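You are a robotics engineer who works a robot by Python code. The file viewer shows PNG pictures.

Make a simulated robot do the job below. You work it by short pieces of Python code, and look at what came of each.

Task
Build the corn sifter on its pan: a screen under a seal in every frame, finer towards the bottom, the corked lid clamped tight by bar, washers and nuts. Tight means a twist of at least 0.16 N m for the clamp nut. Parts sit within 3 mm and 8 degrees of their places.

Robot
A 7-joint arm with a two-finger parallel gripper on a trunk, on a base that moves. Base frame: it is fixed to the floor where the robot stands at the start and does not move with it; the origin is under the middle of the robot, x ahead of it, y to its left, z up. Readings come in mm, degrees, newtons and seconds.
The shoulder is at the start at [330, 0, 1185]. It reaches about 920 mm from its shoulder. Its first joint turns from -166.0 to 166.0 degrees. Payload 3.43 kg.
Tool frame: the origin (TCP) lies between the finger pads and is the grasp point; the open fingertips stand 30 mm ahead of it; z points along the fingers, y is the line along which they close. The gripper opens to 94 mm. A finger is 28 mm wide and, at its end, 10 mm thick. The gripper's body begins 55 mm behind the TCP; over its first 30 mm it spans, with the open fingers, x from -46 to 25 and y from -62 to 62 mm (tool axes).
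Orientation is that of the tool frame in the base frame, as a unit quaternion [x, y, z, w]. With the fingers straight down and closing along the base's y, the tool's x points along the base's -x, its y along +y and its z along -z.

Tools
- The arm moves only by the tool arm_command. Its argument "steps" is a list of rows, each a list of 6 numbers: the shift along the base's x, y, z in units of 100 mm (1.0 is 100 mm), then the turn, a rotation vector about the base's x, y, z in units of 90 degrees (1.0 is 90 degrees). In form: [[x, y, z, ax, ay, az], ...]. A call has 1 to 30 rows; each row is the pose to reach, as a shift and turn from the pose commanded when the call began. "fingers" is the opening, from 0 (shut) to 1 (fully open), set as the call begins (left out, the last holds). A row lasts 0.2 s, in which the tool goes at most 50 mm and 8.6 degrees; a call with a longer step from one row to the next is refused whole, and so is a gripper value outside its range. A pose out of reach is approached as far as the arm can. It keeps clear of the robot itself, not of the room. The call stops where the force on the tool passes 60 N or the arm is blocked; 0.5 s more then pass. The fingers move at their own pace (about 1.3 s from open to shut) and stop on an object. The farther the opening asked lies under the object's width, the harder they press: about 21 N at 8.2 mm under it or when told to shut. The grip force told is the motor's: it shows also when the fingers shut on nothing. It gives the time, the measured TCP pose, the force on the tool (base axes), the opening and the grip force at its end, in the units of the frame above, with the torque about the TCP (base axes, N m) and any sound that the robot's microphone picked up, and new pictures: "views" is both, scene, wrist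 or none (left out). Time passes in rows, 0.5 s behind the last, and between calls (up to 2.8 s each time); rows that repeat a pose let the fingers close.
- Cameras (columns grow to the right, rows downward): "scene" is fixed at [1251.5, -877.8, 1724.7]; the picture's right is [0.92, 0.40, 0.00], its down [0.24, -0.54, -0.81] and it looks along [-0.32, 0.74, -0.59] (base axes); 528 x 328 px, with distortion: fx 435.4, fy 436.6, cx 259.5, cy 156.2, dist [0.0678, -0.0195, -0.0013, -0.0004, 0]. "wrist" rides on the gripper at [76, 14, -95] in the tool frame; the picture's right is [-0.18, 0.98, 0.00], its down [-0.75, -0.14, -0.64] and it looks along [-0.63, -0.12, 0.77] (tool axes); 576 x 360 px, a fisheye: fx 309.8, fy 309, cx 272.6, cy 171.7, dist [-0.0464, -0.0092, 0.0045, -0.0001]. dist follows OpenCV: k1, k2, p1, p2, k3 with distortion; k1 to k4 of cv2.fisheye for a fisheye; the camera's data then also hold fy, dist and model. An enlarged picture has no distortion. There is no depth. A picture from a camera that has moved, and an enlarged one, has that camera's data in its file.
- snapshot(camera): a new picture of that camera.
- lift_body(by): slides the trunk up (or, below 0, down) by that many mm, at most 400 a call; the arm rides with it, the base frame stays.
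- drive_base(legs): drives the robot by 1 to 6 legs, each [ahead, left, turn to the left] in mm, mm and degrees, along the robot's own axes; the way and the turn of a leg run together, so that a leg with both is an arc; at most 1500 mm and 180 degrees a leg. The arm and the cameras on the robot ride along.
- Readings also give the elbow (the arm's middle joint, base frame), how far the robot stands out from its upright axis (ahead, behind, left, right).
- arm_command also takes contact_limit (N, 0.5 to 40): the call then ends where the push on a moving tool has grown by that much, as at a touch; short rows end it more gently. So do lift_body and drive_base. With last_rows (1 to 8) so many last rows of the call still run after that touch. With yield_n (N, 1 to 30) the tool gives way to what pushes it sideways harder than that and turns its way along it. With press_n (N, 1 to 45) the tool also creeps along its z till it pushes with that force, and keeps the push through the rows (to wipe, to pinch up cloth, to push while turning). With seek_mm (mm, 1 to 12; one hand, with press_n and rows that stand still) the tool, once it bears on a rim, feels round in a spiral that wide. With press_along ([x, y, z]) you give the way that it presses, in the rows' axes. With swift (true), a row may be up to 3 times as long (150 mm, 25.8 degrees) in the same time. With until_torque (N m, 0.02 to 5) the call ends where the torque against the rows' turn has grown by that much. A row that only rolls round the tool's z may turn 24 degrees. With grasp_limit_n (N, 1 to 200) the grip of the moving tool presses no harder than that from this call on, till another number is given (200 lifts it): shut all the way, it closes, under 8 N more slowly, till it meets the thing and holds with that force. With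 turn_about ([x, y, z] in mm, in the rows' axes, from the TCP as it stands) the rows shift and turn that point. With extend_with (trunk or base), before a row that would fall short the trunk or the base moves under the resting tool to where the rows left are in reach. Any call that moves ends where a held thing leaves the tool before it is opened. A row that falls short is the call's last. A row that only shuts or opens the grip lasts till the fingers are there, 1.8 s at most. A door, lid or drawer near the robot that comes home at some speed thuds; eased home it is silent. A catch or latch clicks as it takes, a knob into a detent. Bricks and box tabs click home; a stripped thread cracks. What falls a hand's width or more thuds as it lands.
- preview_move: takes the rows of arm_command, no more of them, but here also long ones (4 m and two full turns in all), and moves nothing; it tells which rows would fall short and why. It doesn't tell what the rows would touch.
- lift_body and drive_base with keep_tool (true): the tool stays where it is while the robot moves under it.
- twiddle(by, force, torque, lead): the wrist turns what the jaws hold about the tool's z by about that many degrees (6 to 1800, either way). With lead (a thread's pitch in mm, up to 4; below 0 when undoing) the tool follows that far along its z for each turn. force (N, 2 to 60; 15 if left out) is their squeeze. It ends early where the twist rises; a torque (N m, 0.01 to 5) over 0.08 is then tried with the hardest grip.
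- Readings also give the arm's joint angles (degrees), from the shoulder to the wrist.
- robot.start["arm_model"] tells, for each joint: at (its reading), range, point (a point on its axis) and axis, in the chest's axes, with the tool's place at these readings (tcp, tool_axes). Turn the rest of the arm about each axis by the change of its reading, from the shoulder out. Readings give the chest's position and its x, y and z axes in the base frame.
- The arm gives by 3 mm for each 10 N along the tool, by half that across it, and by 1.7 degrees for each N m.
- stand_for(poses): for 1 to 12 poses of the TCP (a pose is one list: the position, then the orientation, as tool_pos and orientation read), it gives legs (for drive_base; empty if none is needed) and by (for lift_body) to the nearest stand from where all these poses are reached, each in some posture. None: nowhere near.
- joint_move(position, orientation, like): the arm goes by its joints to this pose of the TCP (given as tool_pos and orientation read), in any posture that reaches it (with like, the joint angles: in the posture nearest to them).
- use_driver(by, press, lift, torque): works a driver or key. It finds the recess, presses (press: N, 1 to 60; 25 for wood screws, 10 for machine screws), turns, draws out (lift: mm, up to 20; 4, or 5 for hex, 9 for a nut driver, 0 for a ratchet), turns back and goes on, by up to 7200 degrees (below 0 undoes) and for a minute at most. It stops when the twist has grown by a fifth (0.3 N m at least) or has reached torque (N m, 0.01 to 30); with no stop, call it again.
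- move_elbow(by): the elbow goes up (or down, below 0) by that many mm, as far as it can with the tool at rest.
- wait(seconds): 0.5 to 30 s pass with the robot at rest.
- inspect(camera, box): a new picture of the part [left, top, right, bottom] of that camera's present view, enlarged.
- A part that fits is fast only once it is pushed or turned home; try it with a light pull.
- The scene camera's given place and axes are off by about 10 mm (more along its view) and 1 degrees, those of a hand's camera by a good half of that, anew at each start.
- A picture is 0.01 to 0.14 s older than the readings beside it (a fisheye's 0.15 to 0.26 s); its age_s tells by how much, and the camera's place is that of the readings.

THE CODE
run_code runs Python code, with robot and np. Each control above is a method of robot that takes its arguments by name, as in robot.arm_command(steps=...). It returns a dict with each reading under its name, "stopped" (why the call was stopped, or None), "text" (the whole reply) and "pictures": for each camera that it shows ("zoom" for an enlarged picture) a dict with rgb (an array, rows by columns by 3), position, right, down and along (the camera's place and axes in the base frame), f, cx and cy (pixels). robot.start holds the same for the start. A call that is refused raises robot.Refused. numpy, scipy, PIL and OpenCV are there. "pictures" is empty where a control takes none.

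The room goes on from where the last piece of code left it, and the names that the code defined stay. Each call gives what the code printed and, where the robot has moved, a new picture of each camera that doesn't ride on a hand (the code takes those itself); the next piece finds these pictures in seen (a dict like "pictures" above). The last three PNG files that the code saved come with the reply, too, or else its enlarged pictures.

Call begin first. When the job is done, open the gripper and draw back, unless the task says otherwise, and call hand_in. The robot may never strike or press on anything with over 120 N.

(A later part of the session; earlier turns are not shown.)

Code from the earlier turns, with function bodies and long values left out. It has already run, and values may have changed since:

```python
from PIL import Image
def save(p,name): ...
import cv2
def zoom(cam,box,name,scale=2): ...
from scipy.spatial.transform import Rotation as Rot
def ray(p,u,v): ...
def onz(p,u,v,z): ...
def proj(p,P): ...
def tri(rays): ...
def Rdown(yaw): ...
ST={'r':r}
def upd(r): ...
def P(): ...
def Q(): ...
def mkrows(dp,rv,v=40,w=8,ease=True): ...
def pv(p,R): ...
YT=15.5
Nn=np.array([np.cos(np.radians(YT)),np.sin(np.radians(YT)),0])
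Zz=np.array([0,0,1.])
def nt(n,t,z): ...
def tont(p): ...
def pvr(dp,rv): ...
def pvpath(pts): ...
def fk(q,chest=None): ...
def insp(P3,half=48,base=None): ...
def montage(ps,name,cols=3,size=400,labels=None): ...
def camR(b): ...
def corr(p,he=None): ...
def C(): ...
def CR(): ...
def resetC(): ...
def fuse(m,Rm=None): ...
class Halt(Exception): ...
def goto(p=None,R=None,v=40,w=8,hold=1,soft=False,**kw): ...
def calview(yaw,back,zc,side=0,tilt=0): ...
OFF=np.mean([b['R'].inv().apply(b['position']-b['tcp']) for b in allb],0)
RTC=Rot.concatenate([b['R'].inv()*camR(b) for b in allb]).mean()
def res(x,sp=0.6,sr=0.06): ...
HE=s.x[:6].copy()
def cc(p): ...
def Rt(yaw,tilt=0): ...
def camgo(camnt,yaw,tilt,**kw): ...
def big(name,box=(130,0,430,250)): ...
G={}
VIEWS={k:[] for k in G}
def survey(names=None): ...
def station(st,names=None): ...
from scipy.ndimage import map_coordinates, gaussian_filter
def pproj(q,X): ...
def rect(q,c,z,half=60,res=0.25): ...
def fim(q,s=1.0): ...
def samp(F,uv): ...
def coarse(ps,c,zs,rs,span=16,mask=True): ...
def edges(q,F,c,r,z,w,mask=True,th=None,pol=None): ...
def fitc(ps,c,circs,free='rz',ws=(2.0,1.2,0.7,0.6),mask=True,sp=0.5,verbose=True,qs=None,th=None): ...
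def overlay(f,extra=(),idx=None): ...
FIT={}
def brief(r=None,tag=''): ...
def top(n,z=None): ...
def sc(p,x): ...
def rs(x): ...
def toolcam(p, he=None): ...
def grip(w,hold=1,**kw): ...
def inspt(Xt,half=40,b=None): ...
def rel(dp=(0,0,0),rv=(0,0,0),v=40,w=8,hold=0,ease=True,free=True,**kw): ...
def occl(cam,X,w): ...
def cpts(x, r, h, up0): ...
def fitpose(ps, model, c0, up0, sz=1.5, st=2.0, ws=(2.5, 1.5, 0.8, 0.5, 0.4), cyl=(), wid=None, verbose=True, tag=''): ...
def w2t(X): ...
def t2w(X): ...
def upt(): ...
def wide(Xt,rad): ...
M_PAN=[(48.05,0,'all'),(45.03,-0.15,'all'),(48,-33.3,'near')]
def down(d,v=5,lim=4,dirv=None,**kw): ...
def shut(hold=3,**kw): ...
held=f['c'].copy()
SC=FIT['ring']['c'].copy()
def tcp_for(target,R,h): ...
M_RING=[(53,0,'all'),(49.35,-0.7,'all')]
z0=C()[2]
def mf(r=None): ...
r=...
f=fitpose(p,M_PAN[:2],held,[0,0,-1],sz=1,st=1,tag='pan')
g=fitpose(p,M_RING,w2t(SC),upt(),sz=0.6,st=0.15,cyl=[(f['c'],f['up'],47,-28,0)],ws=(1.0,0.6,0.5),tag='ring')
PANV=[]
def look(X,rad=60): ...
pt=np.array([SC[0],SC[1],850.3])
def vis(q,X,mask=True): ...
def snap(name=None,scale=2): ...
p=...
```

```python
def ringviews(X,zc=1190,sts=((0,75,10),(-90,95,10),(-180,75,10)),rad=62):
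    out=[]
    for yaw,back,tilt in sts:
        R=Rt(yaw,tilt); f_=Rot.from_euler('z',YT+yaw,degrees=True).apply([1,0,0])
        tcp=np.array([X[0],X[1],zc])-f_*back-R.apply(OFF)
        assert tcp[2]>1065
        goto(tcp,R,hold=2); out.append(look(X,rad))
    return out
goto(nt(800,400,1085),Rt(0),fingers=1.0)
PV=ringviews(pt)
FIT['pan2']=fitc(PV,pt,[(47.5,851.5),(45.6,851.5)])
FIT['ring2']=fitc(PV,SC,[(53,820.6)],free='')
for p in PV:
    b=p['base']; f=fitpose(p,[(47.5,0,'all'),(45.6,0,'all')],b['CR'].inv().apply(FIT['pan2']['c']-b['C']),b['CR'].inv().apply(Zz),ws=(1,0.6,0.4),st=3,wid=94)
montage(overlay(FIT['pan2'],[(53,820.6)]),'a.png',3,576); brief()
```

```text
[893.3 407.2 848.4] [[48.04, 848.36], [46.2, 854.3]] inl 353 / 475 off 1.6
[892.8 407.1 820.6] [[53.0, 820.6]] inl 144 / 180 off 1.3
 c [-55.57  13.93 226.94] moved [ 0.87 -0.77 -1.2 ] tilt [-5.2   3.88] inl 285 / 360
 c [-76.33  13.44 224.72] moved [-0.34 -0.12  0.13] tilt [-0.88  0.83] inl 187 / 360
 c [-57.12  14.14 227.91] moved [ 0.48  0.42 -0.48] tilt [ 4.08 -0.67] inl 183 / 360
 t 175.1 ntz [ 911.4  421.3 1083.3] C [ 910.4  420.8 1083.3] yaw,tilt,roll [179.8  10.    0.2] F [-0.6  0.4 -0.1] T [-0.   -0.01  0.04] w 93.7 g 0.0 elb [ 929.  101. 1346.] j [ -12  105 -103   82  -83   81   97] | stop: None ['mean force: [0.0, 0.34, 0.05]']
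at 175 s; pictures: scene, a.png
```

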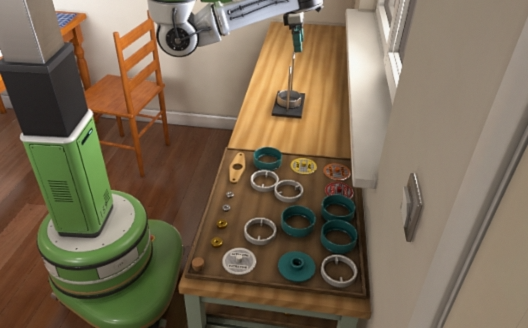

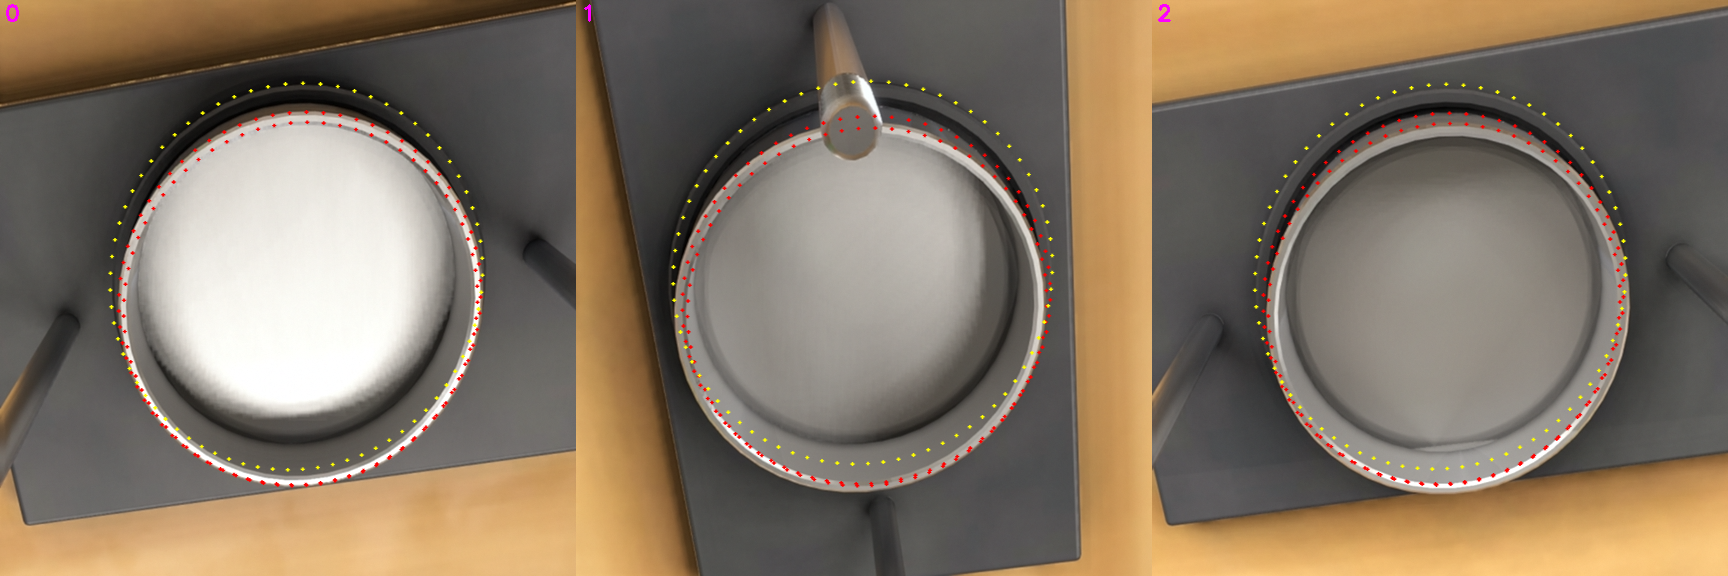

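```python
o=coarse(PV,pt,range(846,862,2),np.arange(44.5,49.1,0.5),span=6); print([(round(float(a),2),tont(b).round(1).tolist(),float(r)) for a,b,r in o])
ims=[]
for i,p in enumerate(PV):
    q=cc(p); q['position']=q['position']+FIT['ring2']['off'][i]
    im,X=rect(q,SC,851,half=60,res=120/576); im=im.copy()
    for r_ in(45,48): cv2.circle(im,(288*16,288*16),int(r_/120*576*16),(255,0,0),1,cv2.LINE_AA,4)
    ims.append(im)
montage(ims,'a.png',3,576)
zoom('scene',[268,85,312,117],'b.png')
print(FIT['ring2']['off'])
```

```text
[(0.87, [891.3, 406.1, 850.0], 48.0), (0.82, [891.3, 406.1, 856.0], 46.0), (0.69, [890.8, 408.6, 858.0], 48.0), (0.69, [891.3, 405.6, 848.0], 45.5)]
[[-0.62891485 -1.29338034 -0.20691157]
 [ 0.84145458  0.95701173 -0.09742178]
 [-0.21234748  0.3365456  -0.52081205]]
at 175 s; pictures: a.png, b.png
```

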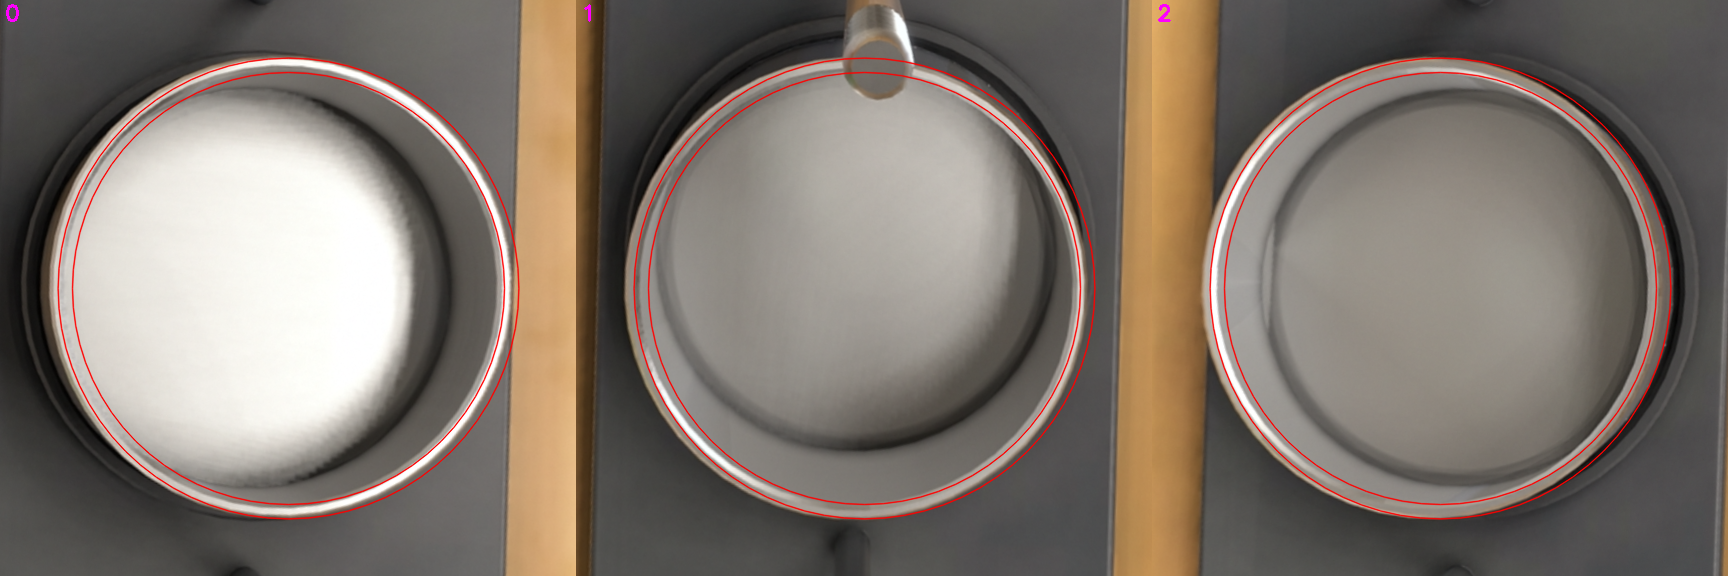

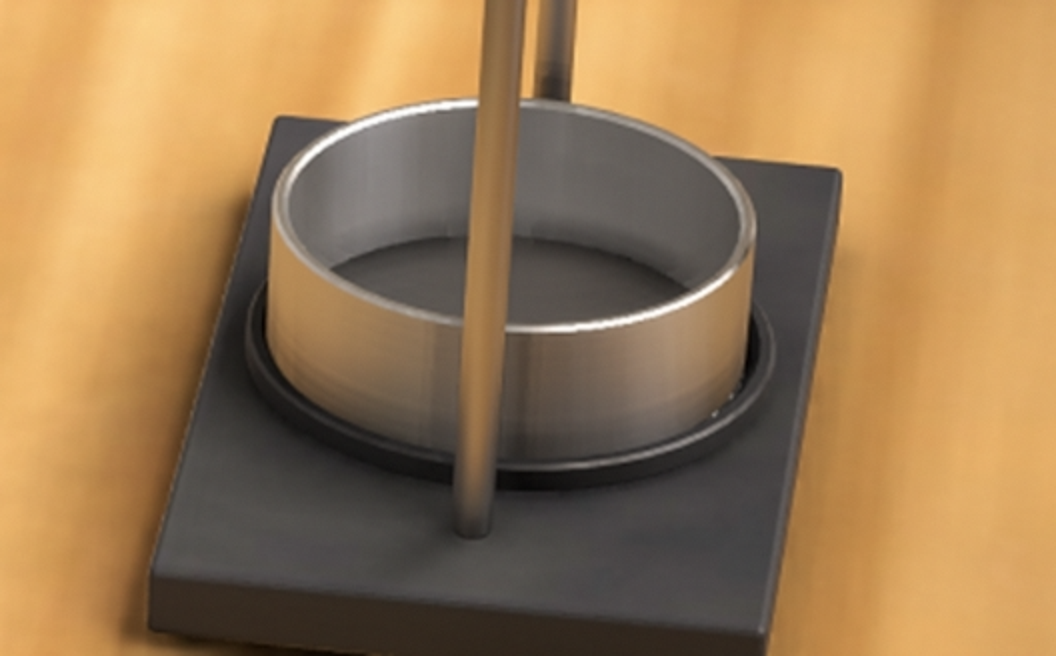

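```python
qs=[]
for i,p in enumerate(PV):
    q=cc(p); q['position']=q['position']+FIT['ring2']['off'][i]; qs.append(q)
FIT['pan2']=fitc(None,nt(891.3,406.6,0),[(48.05,850.3),(45.03,850.2)],qs=qs,sp=0.3,free='z',ws=(1.0,0.7,0.5))
print(tont(FIT['pan2']['c']-FIT['ring2']['c']))
montage(overlay(FIT['pan2'])+overlay(FIT['ring2']),'a.png',3,576)
f=FIT['bar']=None
o=coarse(VIEWS['bar'],G['bar'],range(812,824,2),np.arange(16,20.1,0.5),span=10); print([(round(float(a),2),tont(b).round(1).tolist(),float(r)) for a,b,r in o])
FIT['bar']=fitc(VIEWS['bar'],o[0][1],[(o[0][2],o[0][1][2])],ws=(1,0.7,0.5))
qs=[]
for i,p in enumerate(VIEWS['bar']):
    q=cc(p); q['position']=q['position']+FIT['bar']['off'][i]; qs.append(q)
ims=[rect(qs[i],FIT['bar']['c'],FIT['bar']['c'][2],half=90,res=0.2)[0] for i in (0,5)]
montage(ims,'b.png',2,900)
```

```text
[891.9 406.8 850.9] [[48.05, 850.86], [45.03, 851.0]] inl 471 / 481 off 0.3
[-0.85124587 -0.30713734 30.25779482]
[(0.7, [757.7, -49.7, 818.0], 17.0), (0.43, [756.2, -50.2, 818.0], 19.0)]
[757.1 -49.8 818. ] [[17.57, 818.03]] inl 529 / 529 off 1.1
at 175 s; pictures: a.png, b.png
```

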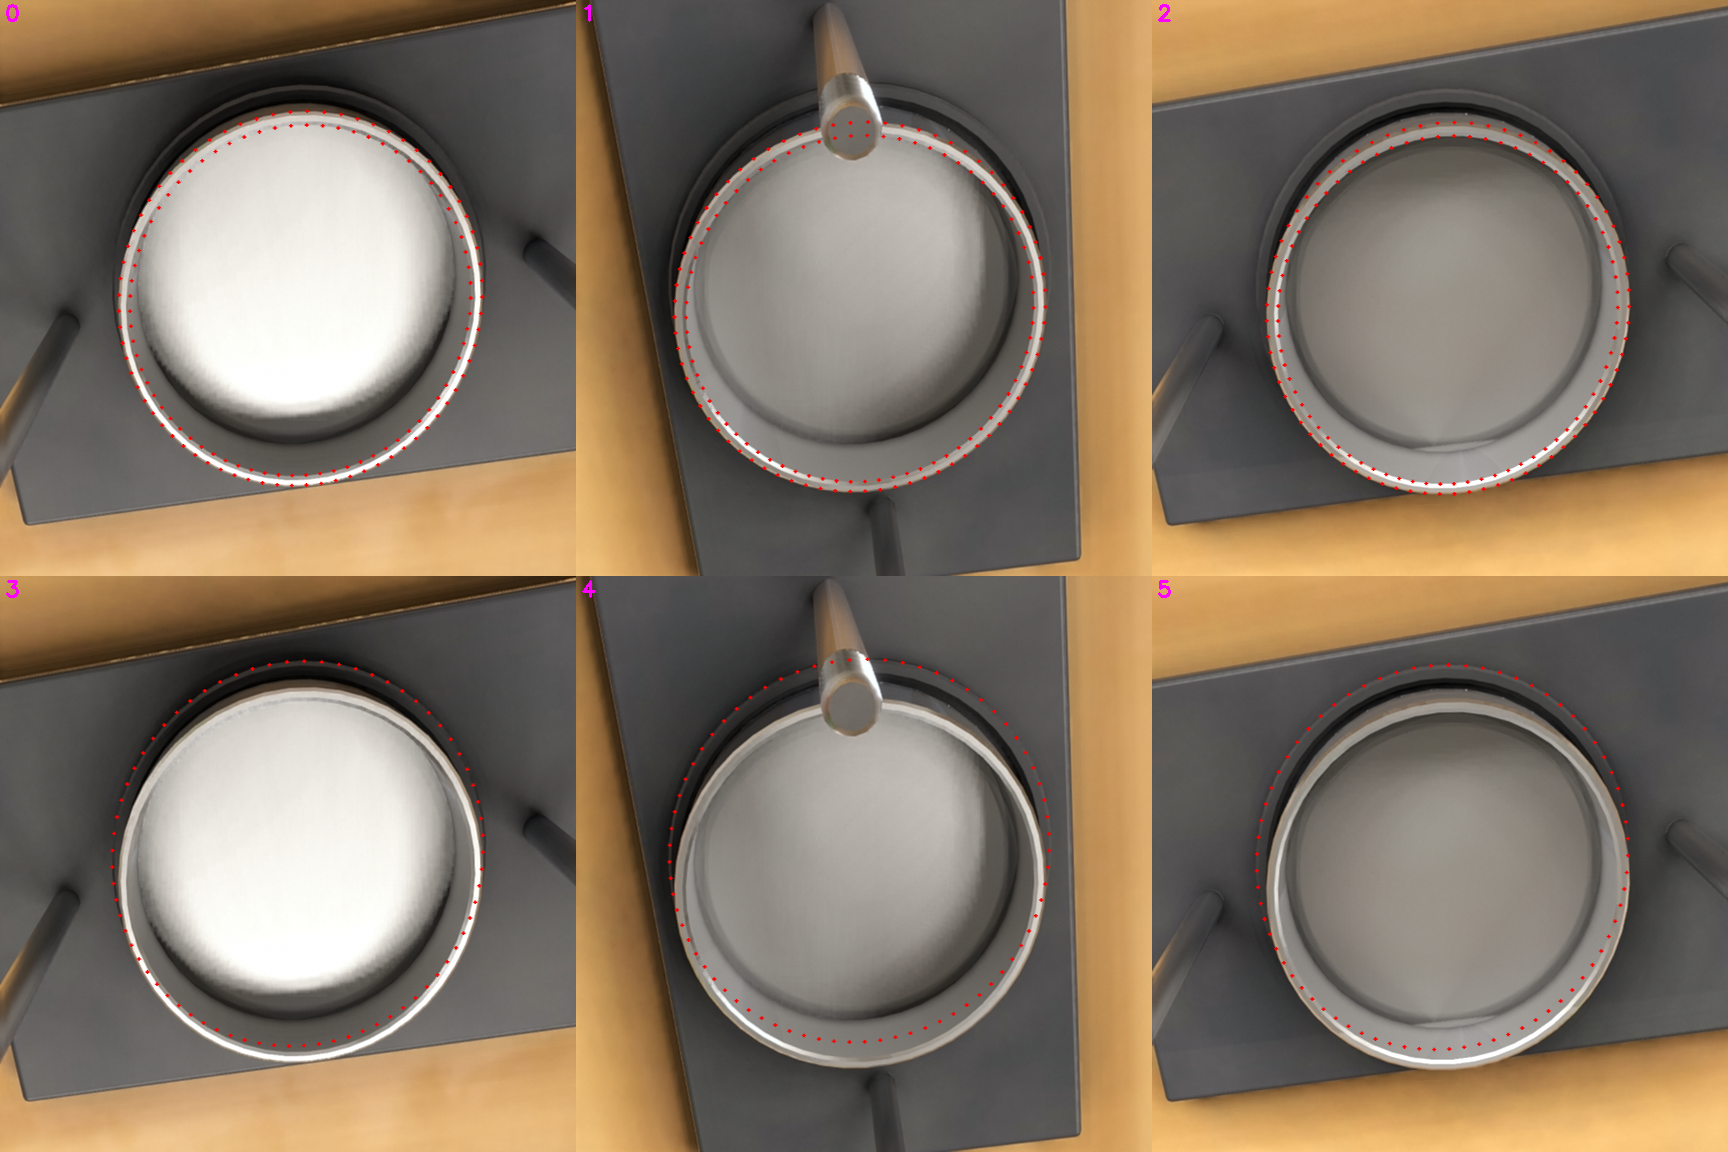

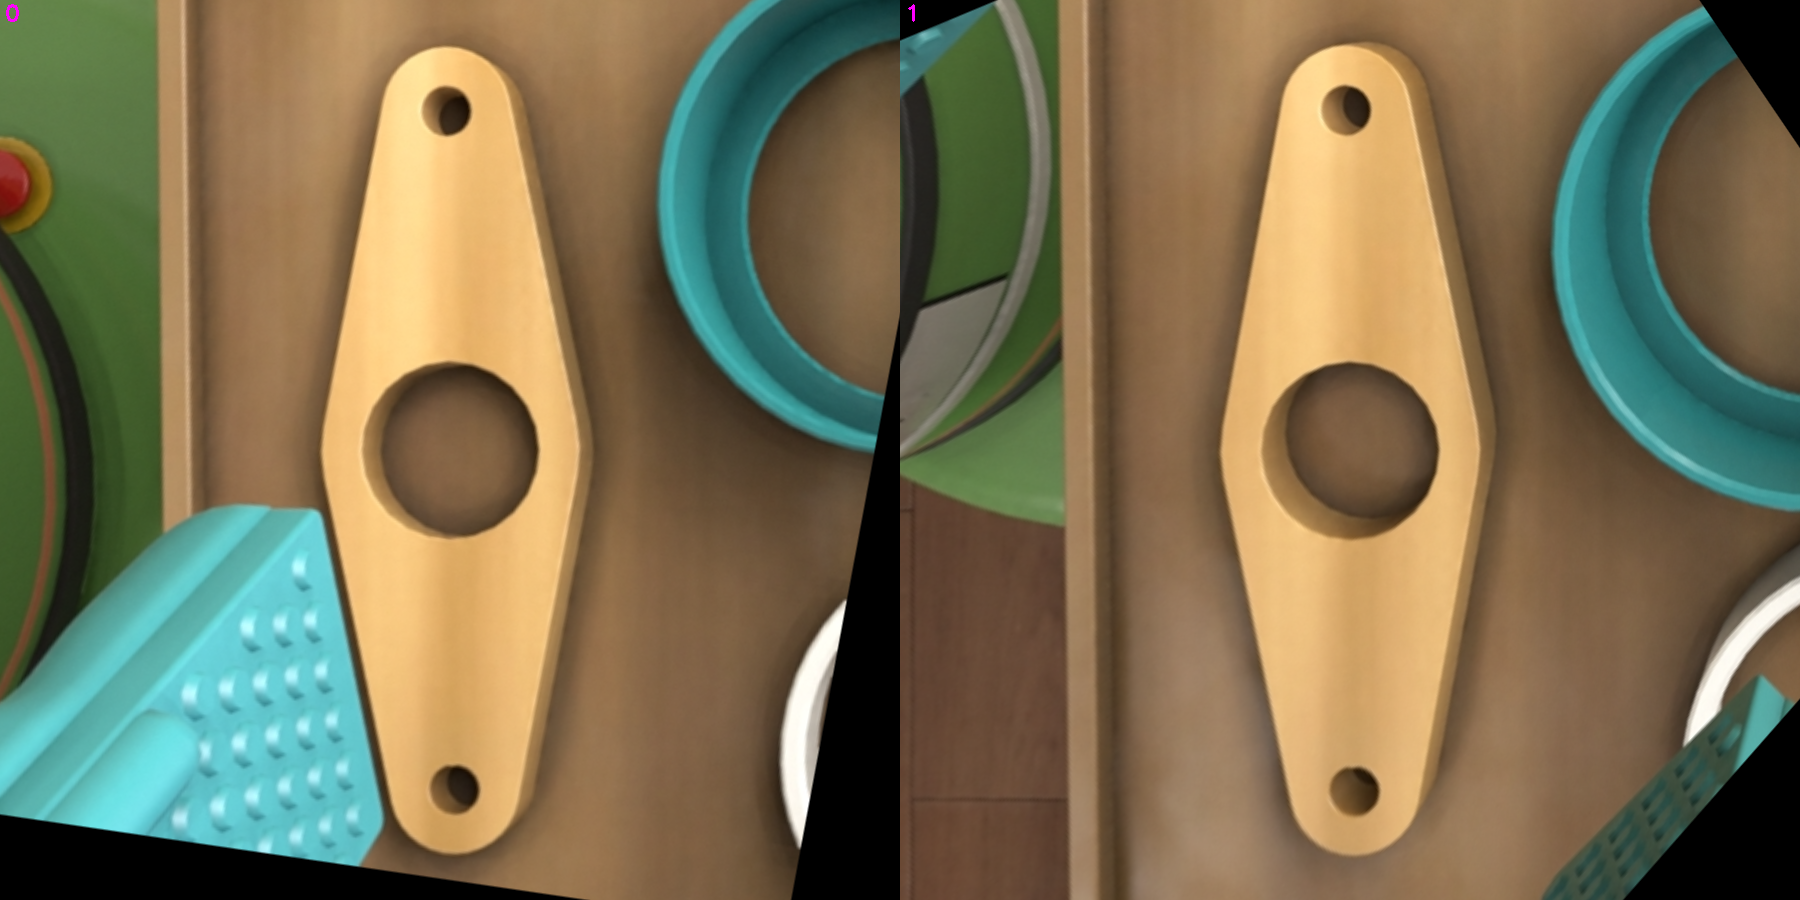

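```python
M_SCR=[(44.15,0,'all'),(36.8,0.55,'all'),(7.97,14.3,'all')]
M_FR=[(48.05,0,'all'),(45.0,-0.15,'all'),(36.9,-27.9,'far',(45,0)),(48,-29.5,'near')]
M_SEAL=[(44.2,0,'all'),(39.37,-0.35,'all')]
def measure(X,model,rad=55,sz=0.7,st=0.2,tag='',**kw):
    rel(hold=1); p=wide(w2t(X),rad); f=fitpose(p,model,w2t(X),upt(),sz=sz,st=st,tag=tag,**kw); f['w']=t2w(f['c']); f['p']=p; return f
def elbowup(zmin=1180):
    e=ST['r']['elbow'][2]
    if e<zmin-15: upd(robot.move_elbow(by=float(zmin-e)))
goto(nt(900,200,1085),Rt(-120)); goto(nt(900,-100,1000),Rt(-90),fingers=36/94); brief()
xf=top('xf'); Rg=Rt(-90)
goto(np.r_[xf[:2],885],Rg,hold=2); brief()
f=measure(xf,M_SCR,tag='xf'); print(tont(f['w'])); montage(f['ims'],'a.png',1,576)
```

```text
t 179.5 ntz [ 900.8  -99.8 1000.3] C [ 900.2  -99.9 1000.1] yaw,tilt,roll [-89.8   0.1  -0.2] F [-0.1 -0.2 -0.4] T [0.06 0.03 0.02] w 36.4 g 0.1 elb [ 739. -375. 1302.] j [  76   98 -105  128  -93   73  -35] | stop: None 
 t 182.2 ntz [ 830.3 -435.3  885.3] C [ 830.2 -435.5  885.1] yaw,tilt,roll [-89.8   0.   -0.3] F [-0.3  0.6  0.1] T [ 0.01 -0.    0.  ] w 36.4 g 0.0 elb [ 539. -400. 1248.] j [ 108   91 -118   92  -90   62 -102] | stop: None ['mean force: [-0.12, -0.61, 0.14]']
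xf c [ 0.13  0.55 75.48] moved [0.23 0.65 0.17] tilt [0.04 0.02] inl 439 / 461
[ 830.83750507 -435.33438834  809.61950606]
at 183 s; pictures: scene, a.png
```

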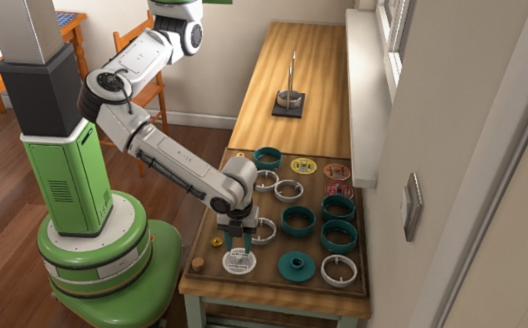

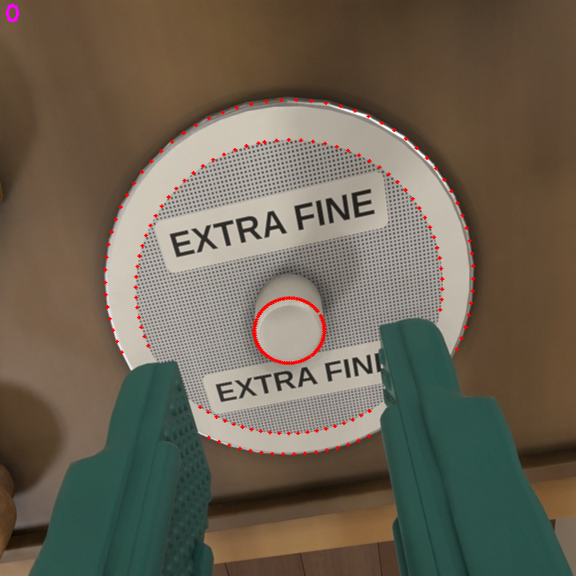

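```python
c=f['w']; goto(np.r_[c[:2],862],Rg); r=down(862-(c[2]+2.6+30)); brief(); assert not r['stopped']
shut(); brief()
rel((0,0,60),v=15,hold=2)
def inhand(c0,model,rad=55,up=None,tag='held',sz=1.5,st=2,**kw):
    p=wide(c0,rad); f=fitpose(p,model,c0,upt() if up is None else up,sz=sz,st=st,tag=tag,**kw); f['p']=p; return f
h=inhand([0,0,32.6],M_SCR[:2]); 
fr=top('f2')
goto(nt(900,-350,910),Rg)
tc=tcp_for(fr+[0,0,42],Rg,h['c']); goto(tc,Rg,hold=2); brief()
p=wide(w2t(fr+[0,0,10]),72)
h2=fitpose(p,M_SCR[:2],h['c'],upt(),sz=0.5,st=1,tag='held')
g=fitpose(p,M_FR,w2t(fr),upt(),sz=0.6,st=0.15,cyl=[(h2['c'],h2['up'],44.3,-2,1)],ws=(1.5,1,0.6,0.4),tag='frame')
print('frame-held',tont(CR().apply(g['c']-h2['c'])).round(2))
montage(h['ims']+h2['ims']+g['ims'],'a.png',3,576)
```

```text
t 184.6 ntz [ 830.7 -434.6  843.4] C [ 830.6 -434.8  842.2] yaw,tilt,roll [-89.8  -0.1  -0.1] F [ 0.5 -0.8  0.3] T [ 0.03 -0.01 -0.01] w 36.4 g 0.0 elb [ 548. -399. 1215.] j [ 106   86 -120   88  -94   60 -102] | stop: None 
 t 186.2 ntz [ 830.7 -434.6  843.3] C [ 830.6 -434.8  842.2] yaw,tilt,roll [-89.8  -0.1  -0.1] F [ 1.3 -0.3  0.8] T [0.04 0.02 0.01] w 14.6 g 21.3 elb [ 548. -399. 1215.] j [ 106   86 -120   88  -93   60 -102] | stop: None ['mean force: [0.0, -0.11, -0.12]']
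held c [ 0.36  0.14 32.19] moved [ 0.36  0.14 -0.41] tilt [ 0.28 -0.18] inl 232 / 236
 t 190.3 ntz [ 976.2 -283.2  916.4] C [ 974.8 -283.8  917.1] yaw,tilt,roll [-90.4   0.    0. ] F [0.8 0.6 0. ] T [0.02 0.03 0.03] w 14.6 g 21.3 elb [ 698. -393. 1252.] j [  84   91 -114   96  -91   66  -74] | stop: None ['mean force: [0.29, -0.16, -0.49]']
held c [ 0.43  0.12 32.12] moved [ 0.07 -0.02 -0.07] tilt [ 0.18 -0.18] inl 232 / 235
frame c [ 1.2  -0.86 73.79] moved [ 0.97 -0.69 -0.24] tilt [0.01 0.02] inl 179 / 180
frame-held [ -0.97   0.78 -41.67]
at 190 s; pictures: scene, a.png
```

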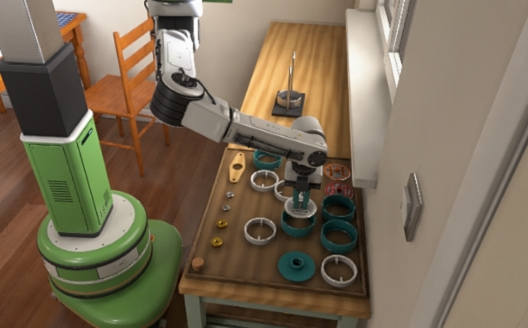

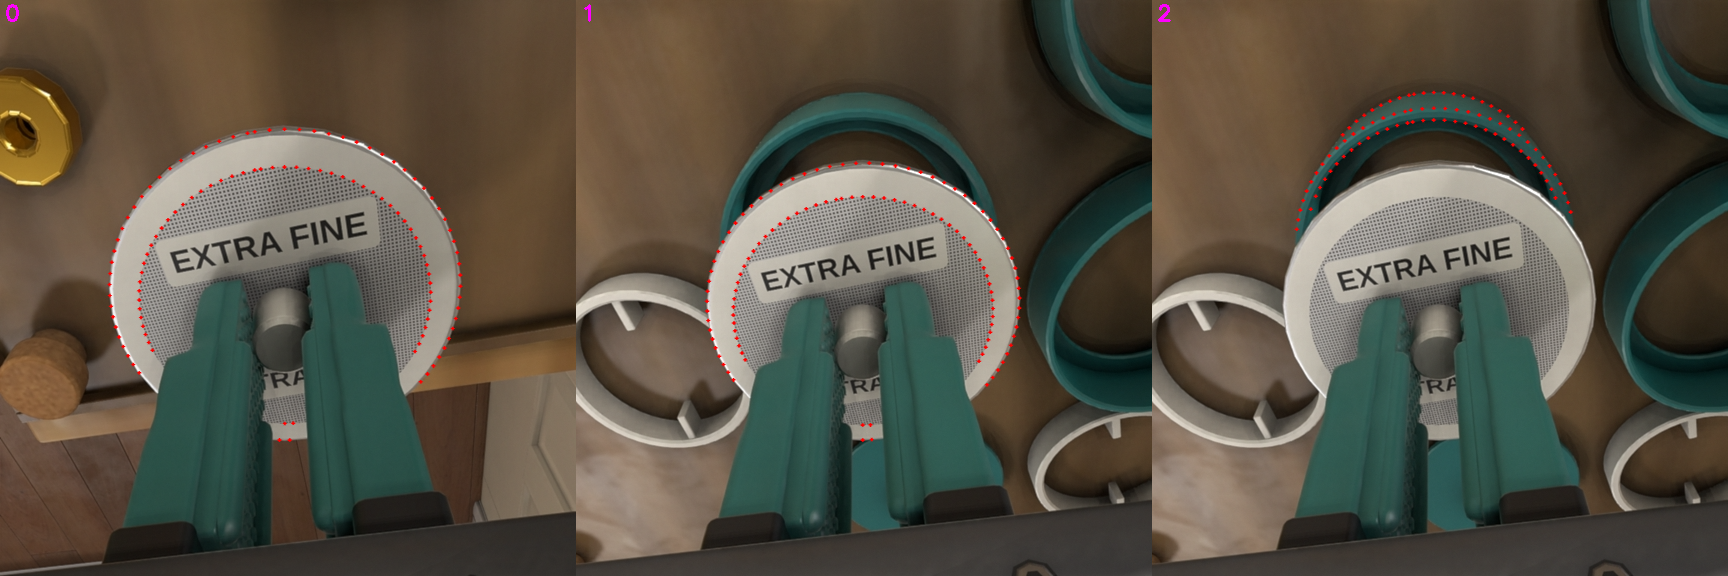

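```python
def relmeas(h,hm,X,tm,cylr,cylh,tag='',rad=72,ws=(1.5,1,0.6,0.4),sz=0.6):
    rel(hold=2); p=wide(0.5*(w2t(X)+h['c']),rad)
    h2=fitpose(p,hm,h['c'],h['up'],sz=0.5,st=0.7,ws=(1.0,0.6,0.4),tag='held')
    g=fitpose(p,tm,w2t(X),upt(),sz=sz,st=0.15,cyl=[(h2['c'],h2['up'],cylr)+tuple(cylh)] if cylr else [],ws=ws,tag='target')
    d=CR().apply(g['c']-h2['c']); print(tag,'target-held',tont(d).round(2),'held axis',np.degrees(tont(CR().apply(h2['up']))[:2]).round(2)); g['w']=t2w(g['c'])
    return d,h2,g
d=CR().apply(g['c']-h2['c']); fr=t2w(g['c'])
rel([d[0],d[1],d[2]+16],v=10,free=False)
d,h2,g=relmeas(h2,M_SCR[:2],fr,M_FR,44.3,(-2,1))
montage(h2['ims']+g['ims'],'a.png',2,576)
```

```text
held c [ 0.49  0.12 32.12] moved [ 0.06  0.   -0.  ] tilt [ 0.13 -0.01] inl 231 / 235
target c [ 0.28 -0.58 48.27] moved [-0.15 -0.7   0.14] tilt [0.05 0.09] inl 154 / 169
 target-held [ -0.7   -0.21 -16.15] held axis [ 0.31 -0.19]
at 192 s; pictures: scene, a.png
```

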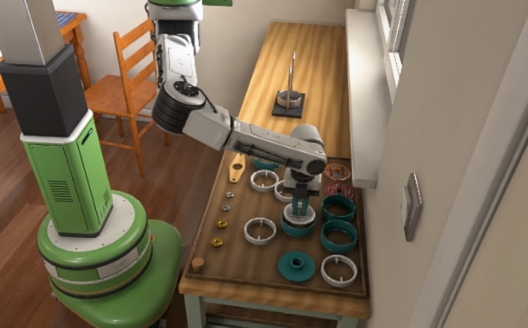

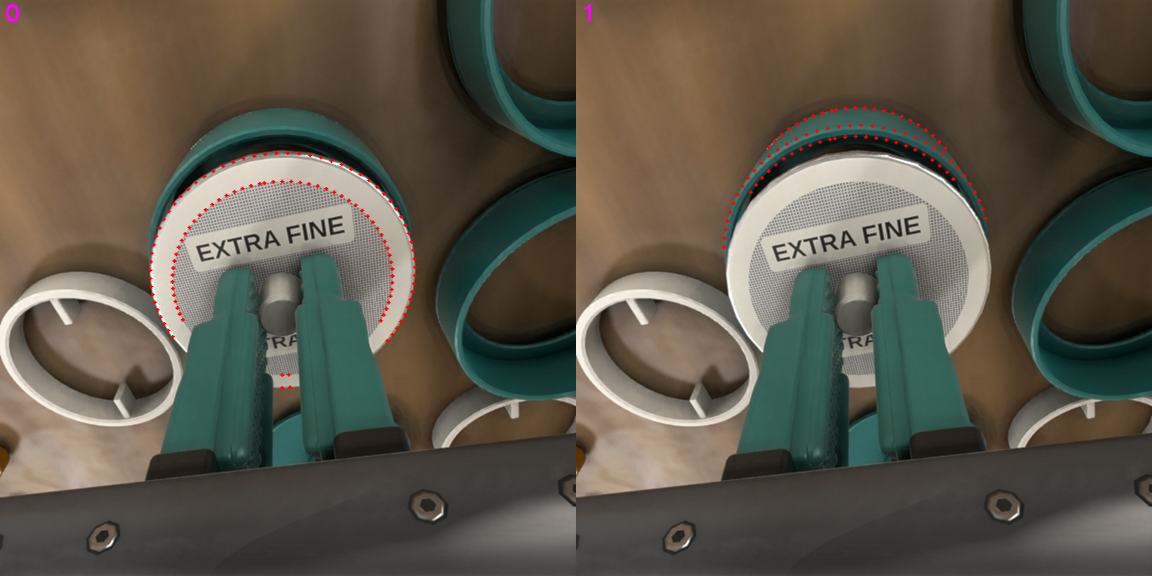

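```python
for i in range(2):
    fr=g['w']; rel([d[0],d[1],-3],v=10,free=False)
    d,h2,g=relmeas(h2,M_SCR[:2],fr,M_FR,44.3,(-2,1),ws=(1,0.6,0.4))
montage(h2['ims']+g['ims'],'a.png',2,576)
```

```text
held c [ 0.53  0.13 32.1 ] moved [ 0.04  0.01 -0.02] tilt [ 0.03 -0.01] inl 227 / 236
target c [ 0.46  0.22 45.35] moved [-0.03  0.1   0.09] tilt [0.04 0.1 ] inl 145 / 170
 target-held [  0.1   -0.07 -13.25] held axis [ 0.35 -0.2 ]
held c [ 0.52  0.13 32.09] moved [-0.01  0.   -0.01] tilt [-0.02 -0.02] inl 229 / 236
target c [ 0.59  0.04 42.31] moved [ 0.06 -0.09 -0.04] tilt [0.04 0.11] inl 147 / 172
 target-held [ -0.09   0.07 -10.22] held axis [ 0.32 -0.21]
at 195 s; pictures: scene, a.png
```

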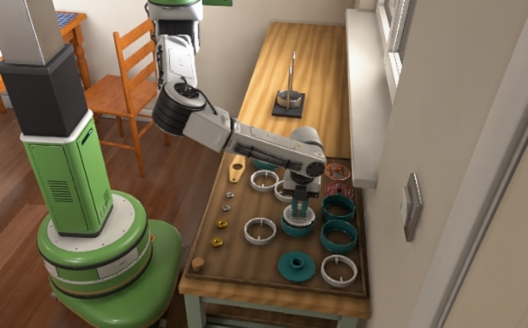

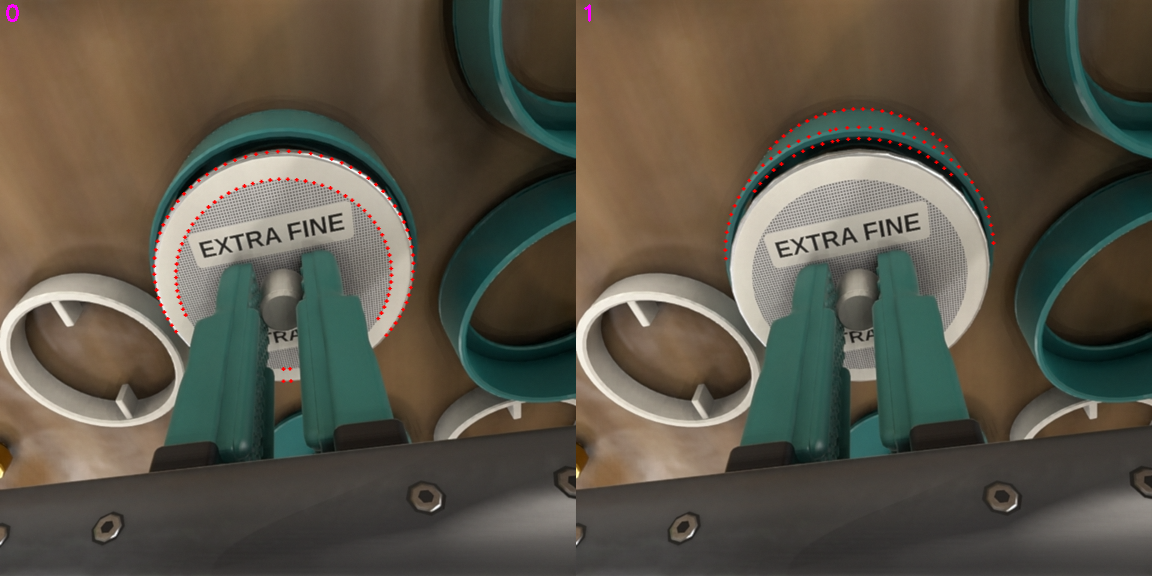

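```python
def settle(expect,v=1.5,lim=3,over=3,tag=''):
    # go straight down to a touch; returns the way gone
    z0=C()[2]; r=down(expect+over,v=v,lim=lim); went=z0-C()[2]
    print(tag,'went',round(went,1),'of',round(expect,1),'stopped' if r['stopped'] else 'free','F',tont(np.array(r['force'])).round(1),'T',tont(np.array(r['ft_torque'])).round(2))
    return went
went=settle(-d[2]+24.8)
r=rel((0,0,-0.8),hold=5,free=False); print(mf().round(2),tont(np.array(r['ft_torque'])).round(2))
d,h2,g=relmeas(h2,M_SCR[:2],g['w'],M_FR[:2],0,(-2,1),ws=(1,0.6,0.4))
montage(h2['ims']+g['ims'],'a.png',2,576)
```

```text
went 33.9 of 35.0 stopped F [0.2 0.5 0.3] T [ 0.03 -0.06  0.  ]
[0.39 0.29 1.35] [ 0.03  0.01 -0.03]
held c [ 0.31  0.12 32.41] moved [-0.22 -0.01  0.32] tilt [ 0.16 -0.07] inl 195 / 236
target c [0.78 0.68 8.4 ] moved [0.19 0.64 0.75] tilt [ 0.03 -0.02] inl 234 / 240
 target-held [ 0.56  0.47 24.01] held axis [ 0.48 -0.29]
at 202 s; pictures: scene, a.png
```

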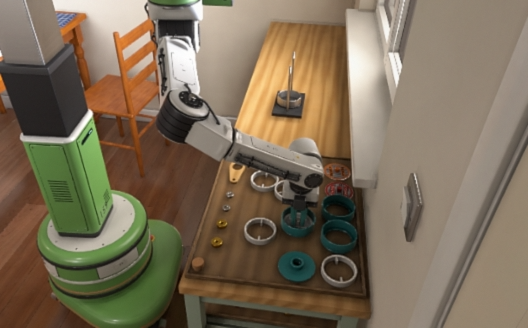

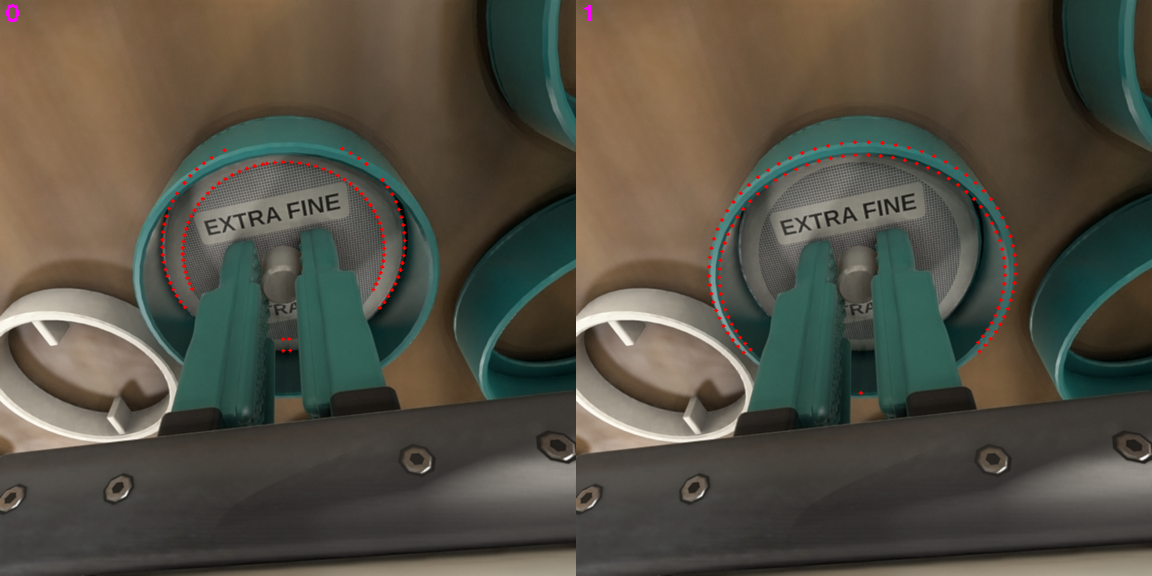

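```python
rel((0,0,0.5),free=False); grip(30,hold=3); rel((0,0,55),v=15)
grip(70,hold=3)
a=measure(g['w'],M_FR,tag='frame'); FR=a['w'].copy()
b_=fitpose(a['p'],[(36.8,0.55,'all',(45,24)),(7.97,14.3,'all')],a['c']-24.3*a['up'],upt(),st=2,ws=(1,0.6,0.4),tag='screen'); print(tont(CR().apply(b_['c']-a['c'])).round(2))
def sealtabs(n):
    F_=FIT[n]; ims=[]
    for i,q in enumerate(F_['qs']):
        q=dict(q); q['position']=q['position']+F_['off'][i]; v=F_['c']-q['position']; ims.append((np.hypot(*v[:2])/-v[2],rect(q,F_['c'],F_['c'][2],half=48,res=1/6)[0]))
    ims.sort(key=lambda t:t[0]); return [i for _,i in ims]
montage(b_['ims']+[sealtabs(n)[0] for n in('s1','s2','s3','s4')]+[sealtabs('s3')[-2]],'a.png',3,576,labels=['','s1','s2','s3','s4','s3'])
```

```text
frame c [ 1.09  1.21 62.88] moved [ 0.23  0.69 -0.71] tilt [0.08 0.01] inl 401 / 479
screen c [ 0.58  0.64 87.  ] moved [-0.5  -0.54 -0.18] tilt [-0.    0.26] inl 357 / 360
[ -0.57  -0.51 -24.12]
at 208 s; pictures: scene, a.png
```

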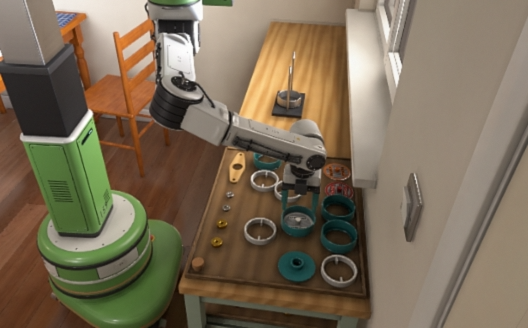

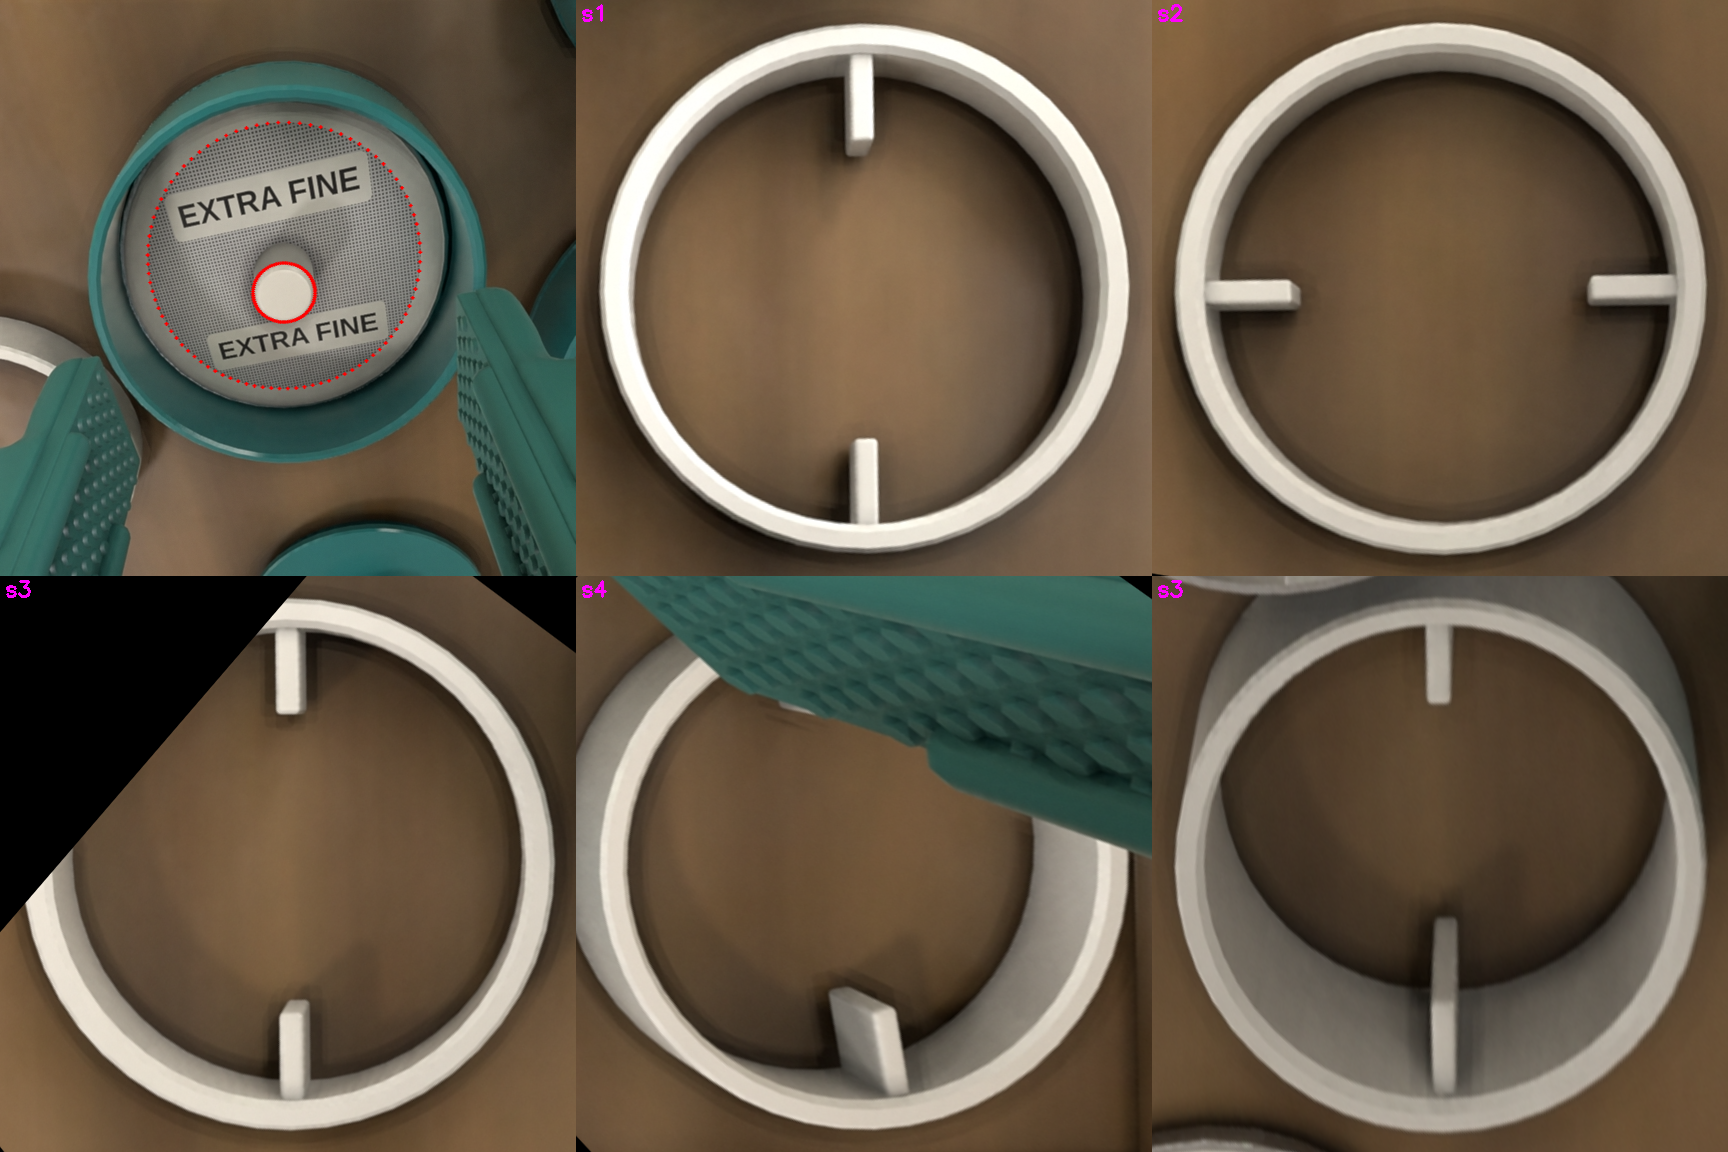

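```python
def tabview(f,sc_=6):
    # rectified view of a ring's top plane in the tool frame: right=+y(tool), up=+x(tool)
    q=toolcam(f['p']); a=np.arange(-48,48,1/sc_); A,B=np.meshgrid(a,a)
    up=f['up']; ex=np.array([1.,0,0]); ex=ex-up*(ex@up); ex/=np.linalg.norm(ex); ey=np.cross(ex,up)
    X=f['c']-0.3*up+A[...,None]*ey-B[...,None]*ex; uv=pproj(q,X).astype(np.float32)
    return cv2.remap(q['rgb'],uv[...,0],uv[...,1],cv2.INTER_LINEAR)
def tabangle(f,sides=(1,-1)):
    im=tabview(f); g_=im.astype(float).mean(2); out=[]
    for s in sides:
        rows=[int(288-s*r*6) for r in np.arange(27,37,0.5)]; pr=g_[rows].mean(0); pr=gaussian_filter(pr,1)
        k=np.convolve(pr,np.ones(22)/22,'same'); j=228+np.argmax(k[228:348]); out.append((j-288.5)/6)
        cv2.line(im,(int(j),rows[0]),(int(j),rows[-1]),(255,0,0),1)
    return out,im
s=top('s3'); Rg=Rt(-89.5); RHO=22.5
grip(10,hold=3)
goto(tcp_for(s,Rg,[-19.5,0,0])+[0,0,62],Rg,hold=2)
f=measure(s,M_SEAL,tag='seal'); o,im=tabangle(f); print(o,ST['r']['grip_width'])
montage(f['ims']+[im],'a.png',2,576)
```

```text
seal c [-19.17  -1.05  63.02] moved [ 0.23 -0.67  0.47] tilt [ 0.03 -0.04] inl 218 / 219
[np.float64(-0.08333333333333333), np.float64(-9.416666666666666)] 9.8
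at 212 s; pictures: scene, a.png
```

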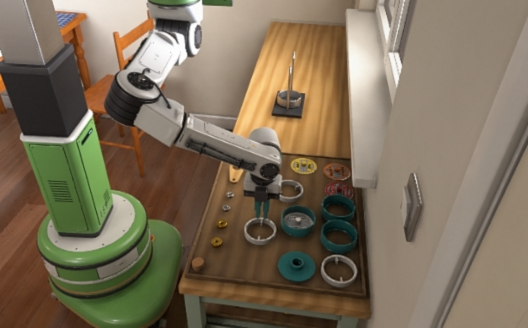

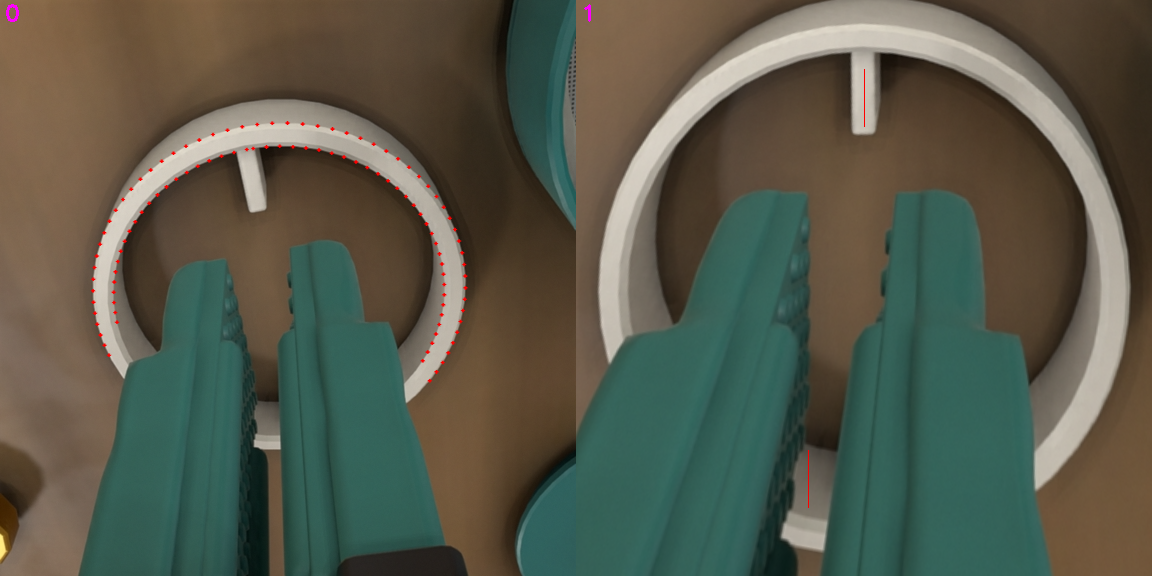

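```python
def take_seal(f,depth=12):
    d=CR().apply(f['c']-[-19.5,0,30-depth]); rel([d[0],d[1],d[2]+18],v=15,hold=1,free=False)
    r=down(18,v=3,lim=3); brief(); assert not r['stopped']
    grip(6.5,hold=3); print('w',ST['r']['grip_width'])
    rel(CR().apply([RHO-19.5,0,0]),hold=1,free=False)
    shut(); brief()
    rel((0,0,20),v=5); rel((0,0,40),v=15,hold=2)
    return inhand([-RHO,0,30-depth],M_SEAL,st=3)
h=take_seal(f); brief(); montage(h['ims'],'a.png',1,576)
```

```text
t 214.1 ntz [ 871.  -307.8  842.6] C [ 870.8 -307.8  842.1] yaw,tilt,roll [-89.8  -0.1   0.1] F [-0.1 -1.   0.3] T [0.03 0.   0.02] w 9.8 g 0.0 elb [ 610. -409. 1220.] j [  97   90 -122  105  -99   59  -75] | stop: None 
w 6.0
 t 217.0 ntz [ 871.  -306.2  843.3] C [ 870.7 -304.8  842.1] yaw,tilt,roll [-89.4  -0.1   0.1] F [-0.6 -0.3  0. ] T [-0.   -0.04 -0.03] w 3.0 g 21.1 elb [ 607. -407. 1220.] j [  97   90 -122  105  -99   59  -75] | stop: None ['mean force: [-0.04, -0.08, 0.23]']
held c [-20.67   0.31  17.92] moved [ 1.83  0.31 -0.08] tilt [0.43 0.97] inl 175 / 233
 t 219.6 ntz [ 870.9 -305.   903.9] C [ 870.7 -305.2  902.6] yaw,tilt,roll [-89.4  -0.1   0.1] F [-0.1  0.7 -1. ] T [ 0.05 -0.   -0.01] w 3.0 g 21.1 elb [ 601. -406. 1266.] j [  99   96 -117  110  -93   62  -76] | stop: None ['mean force: [-0.36, 0.41, 0.31]']
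at 220 s; pictures: scene, a.png
```

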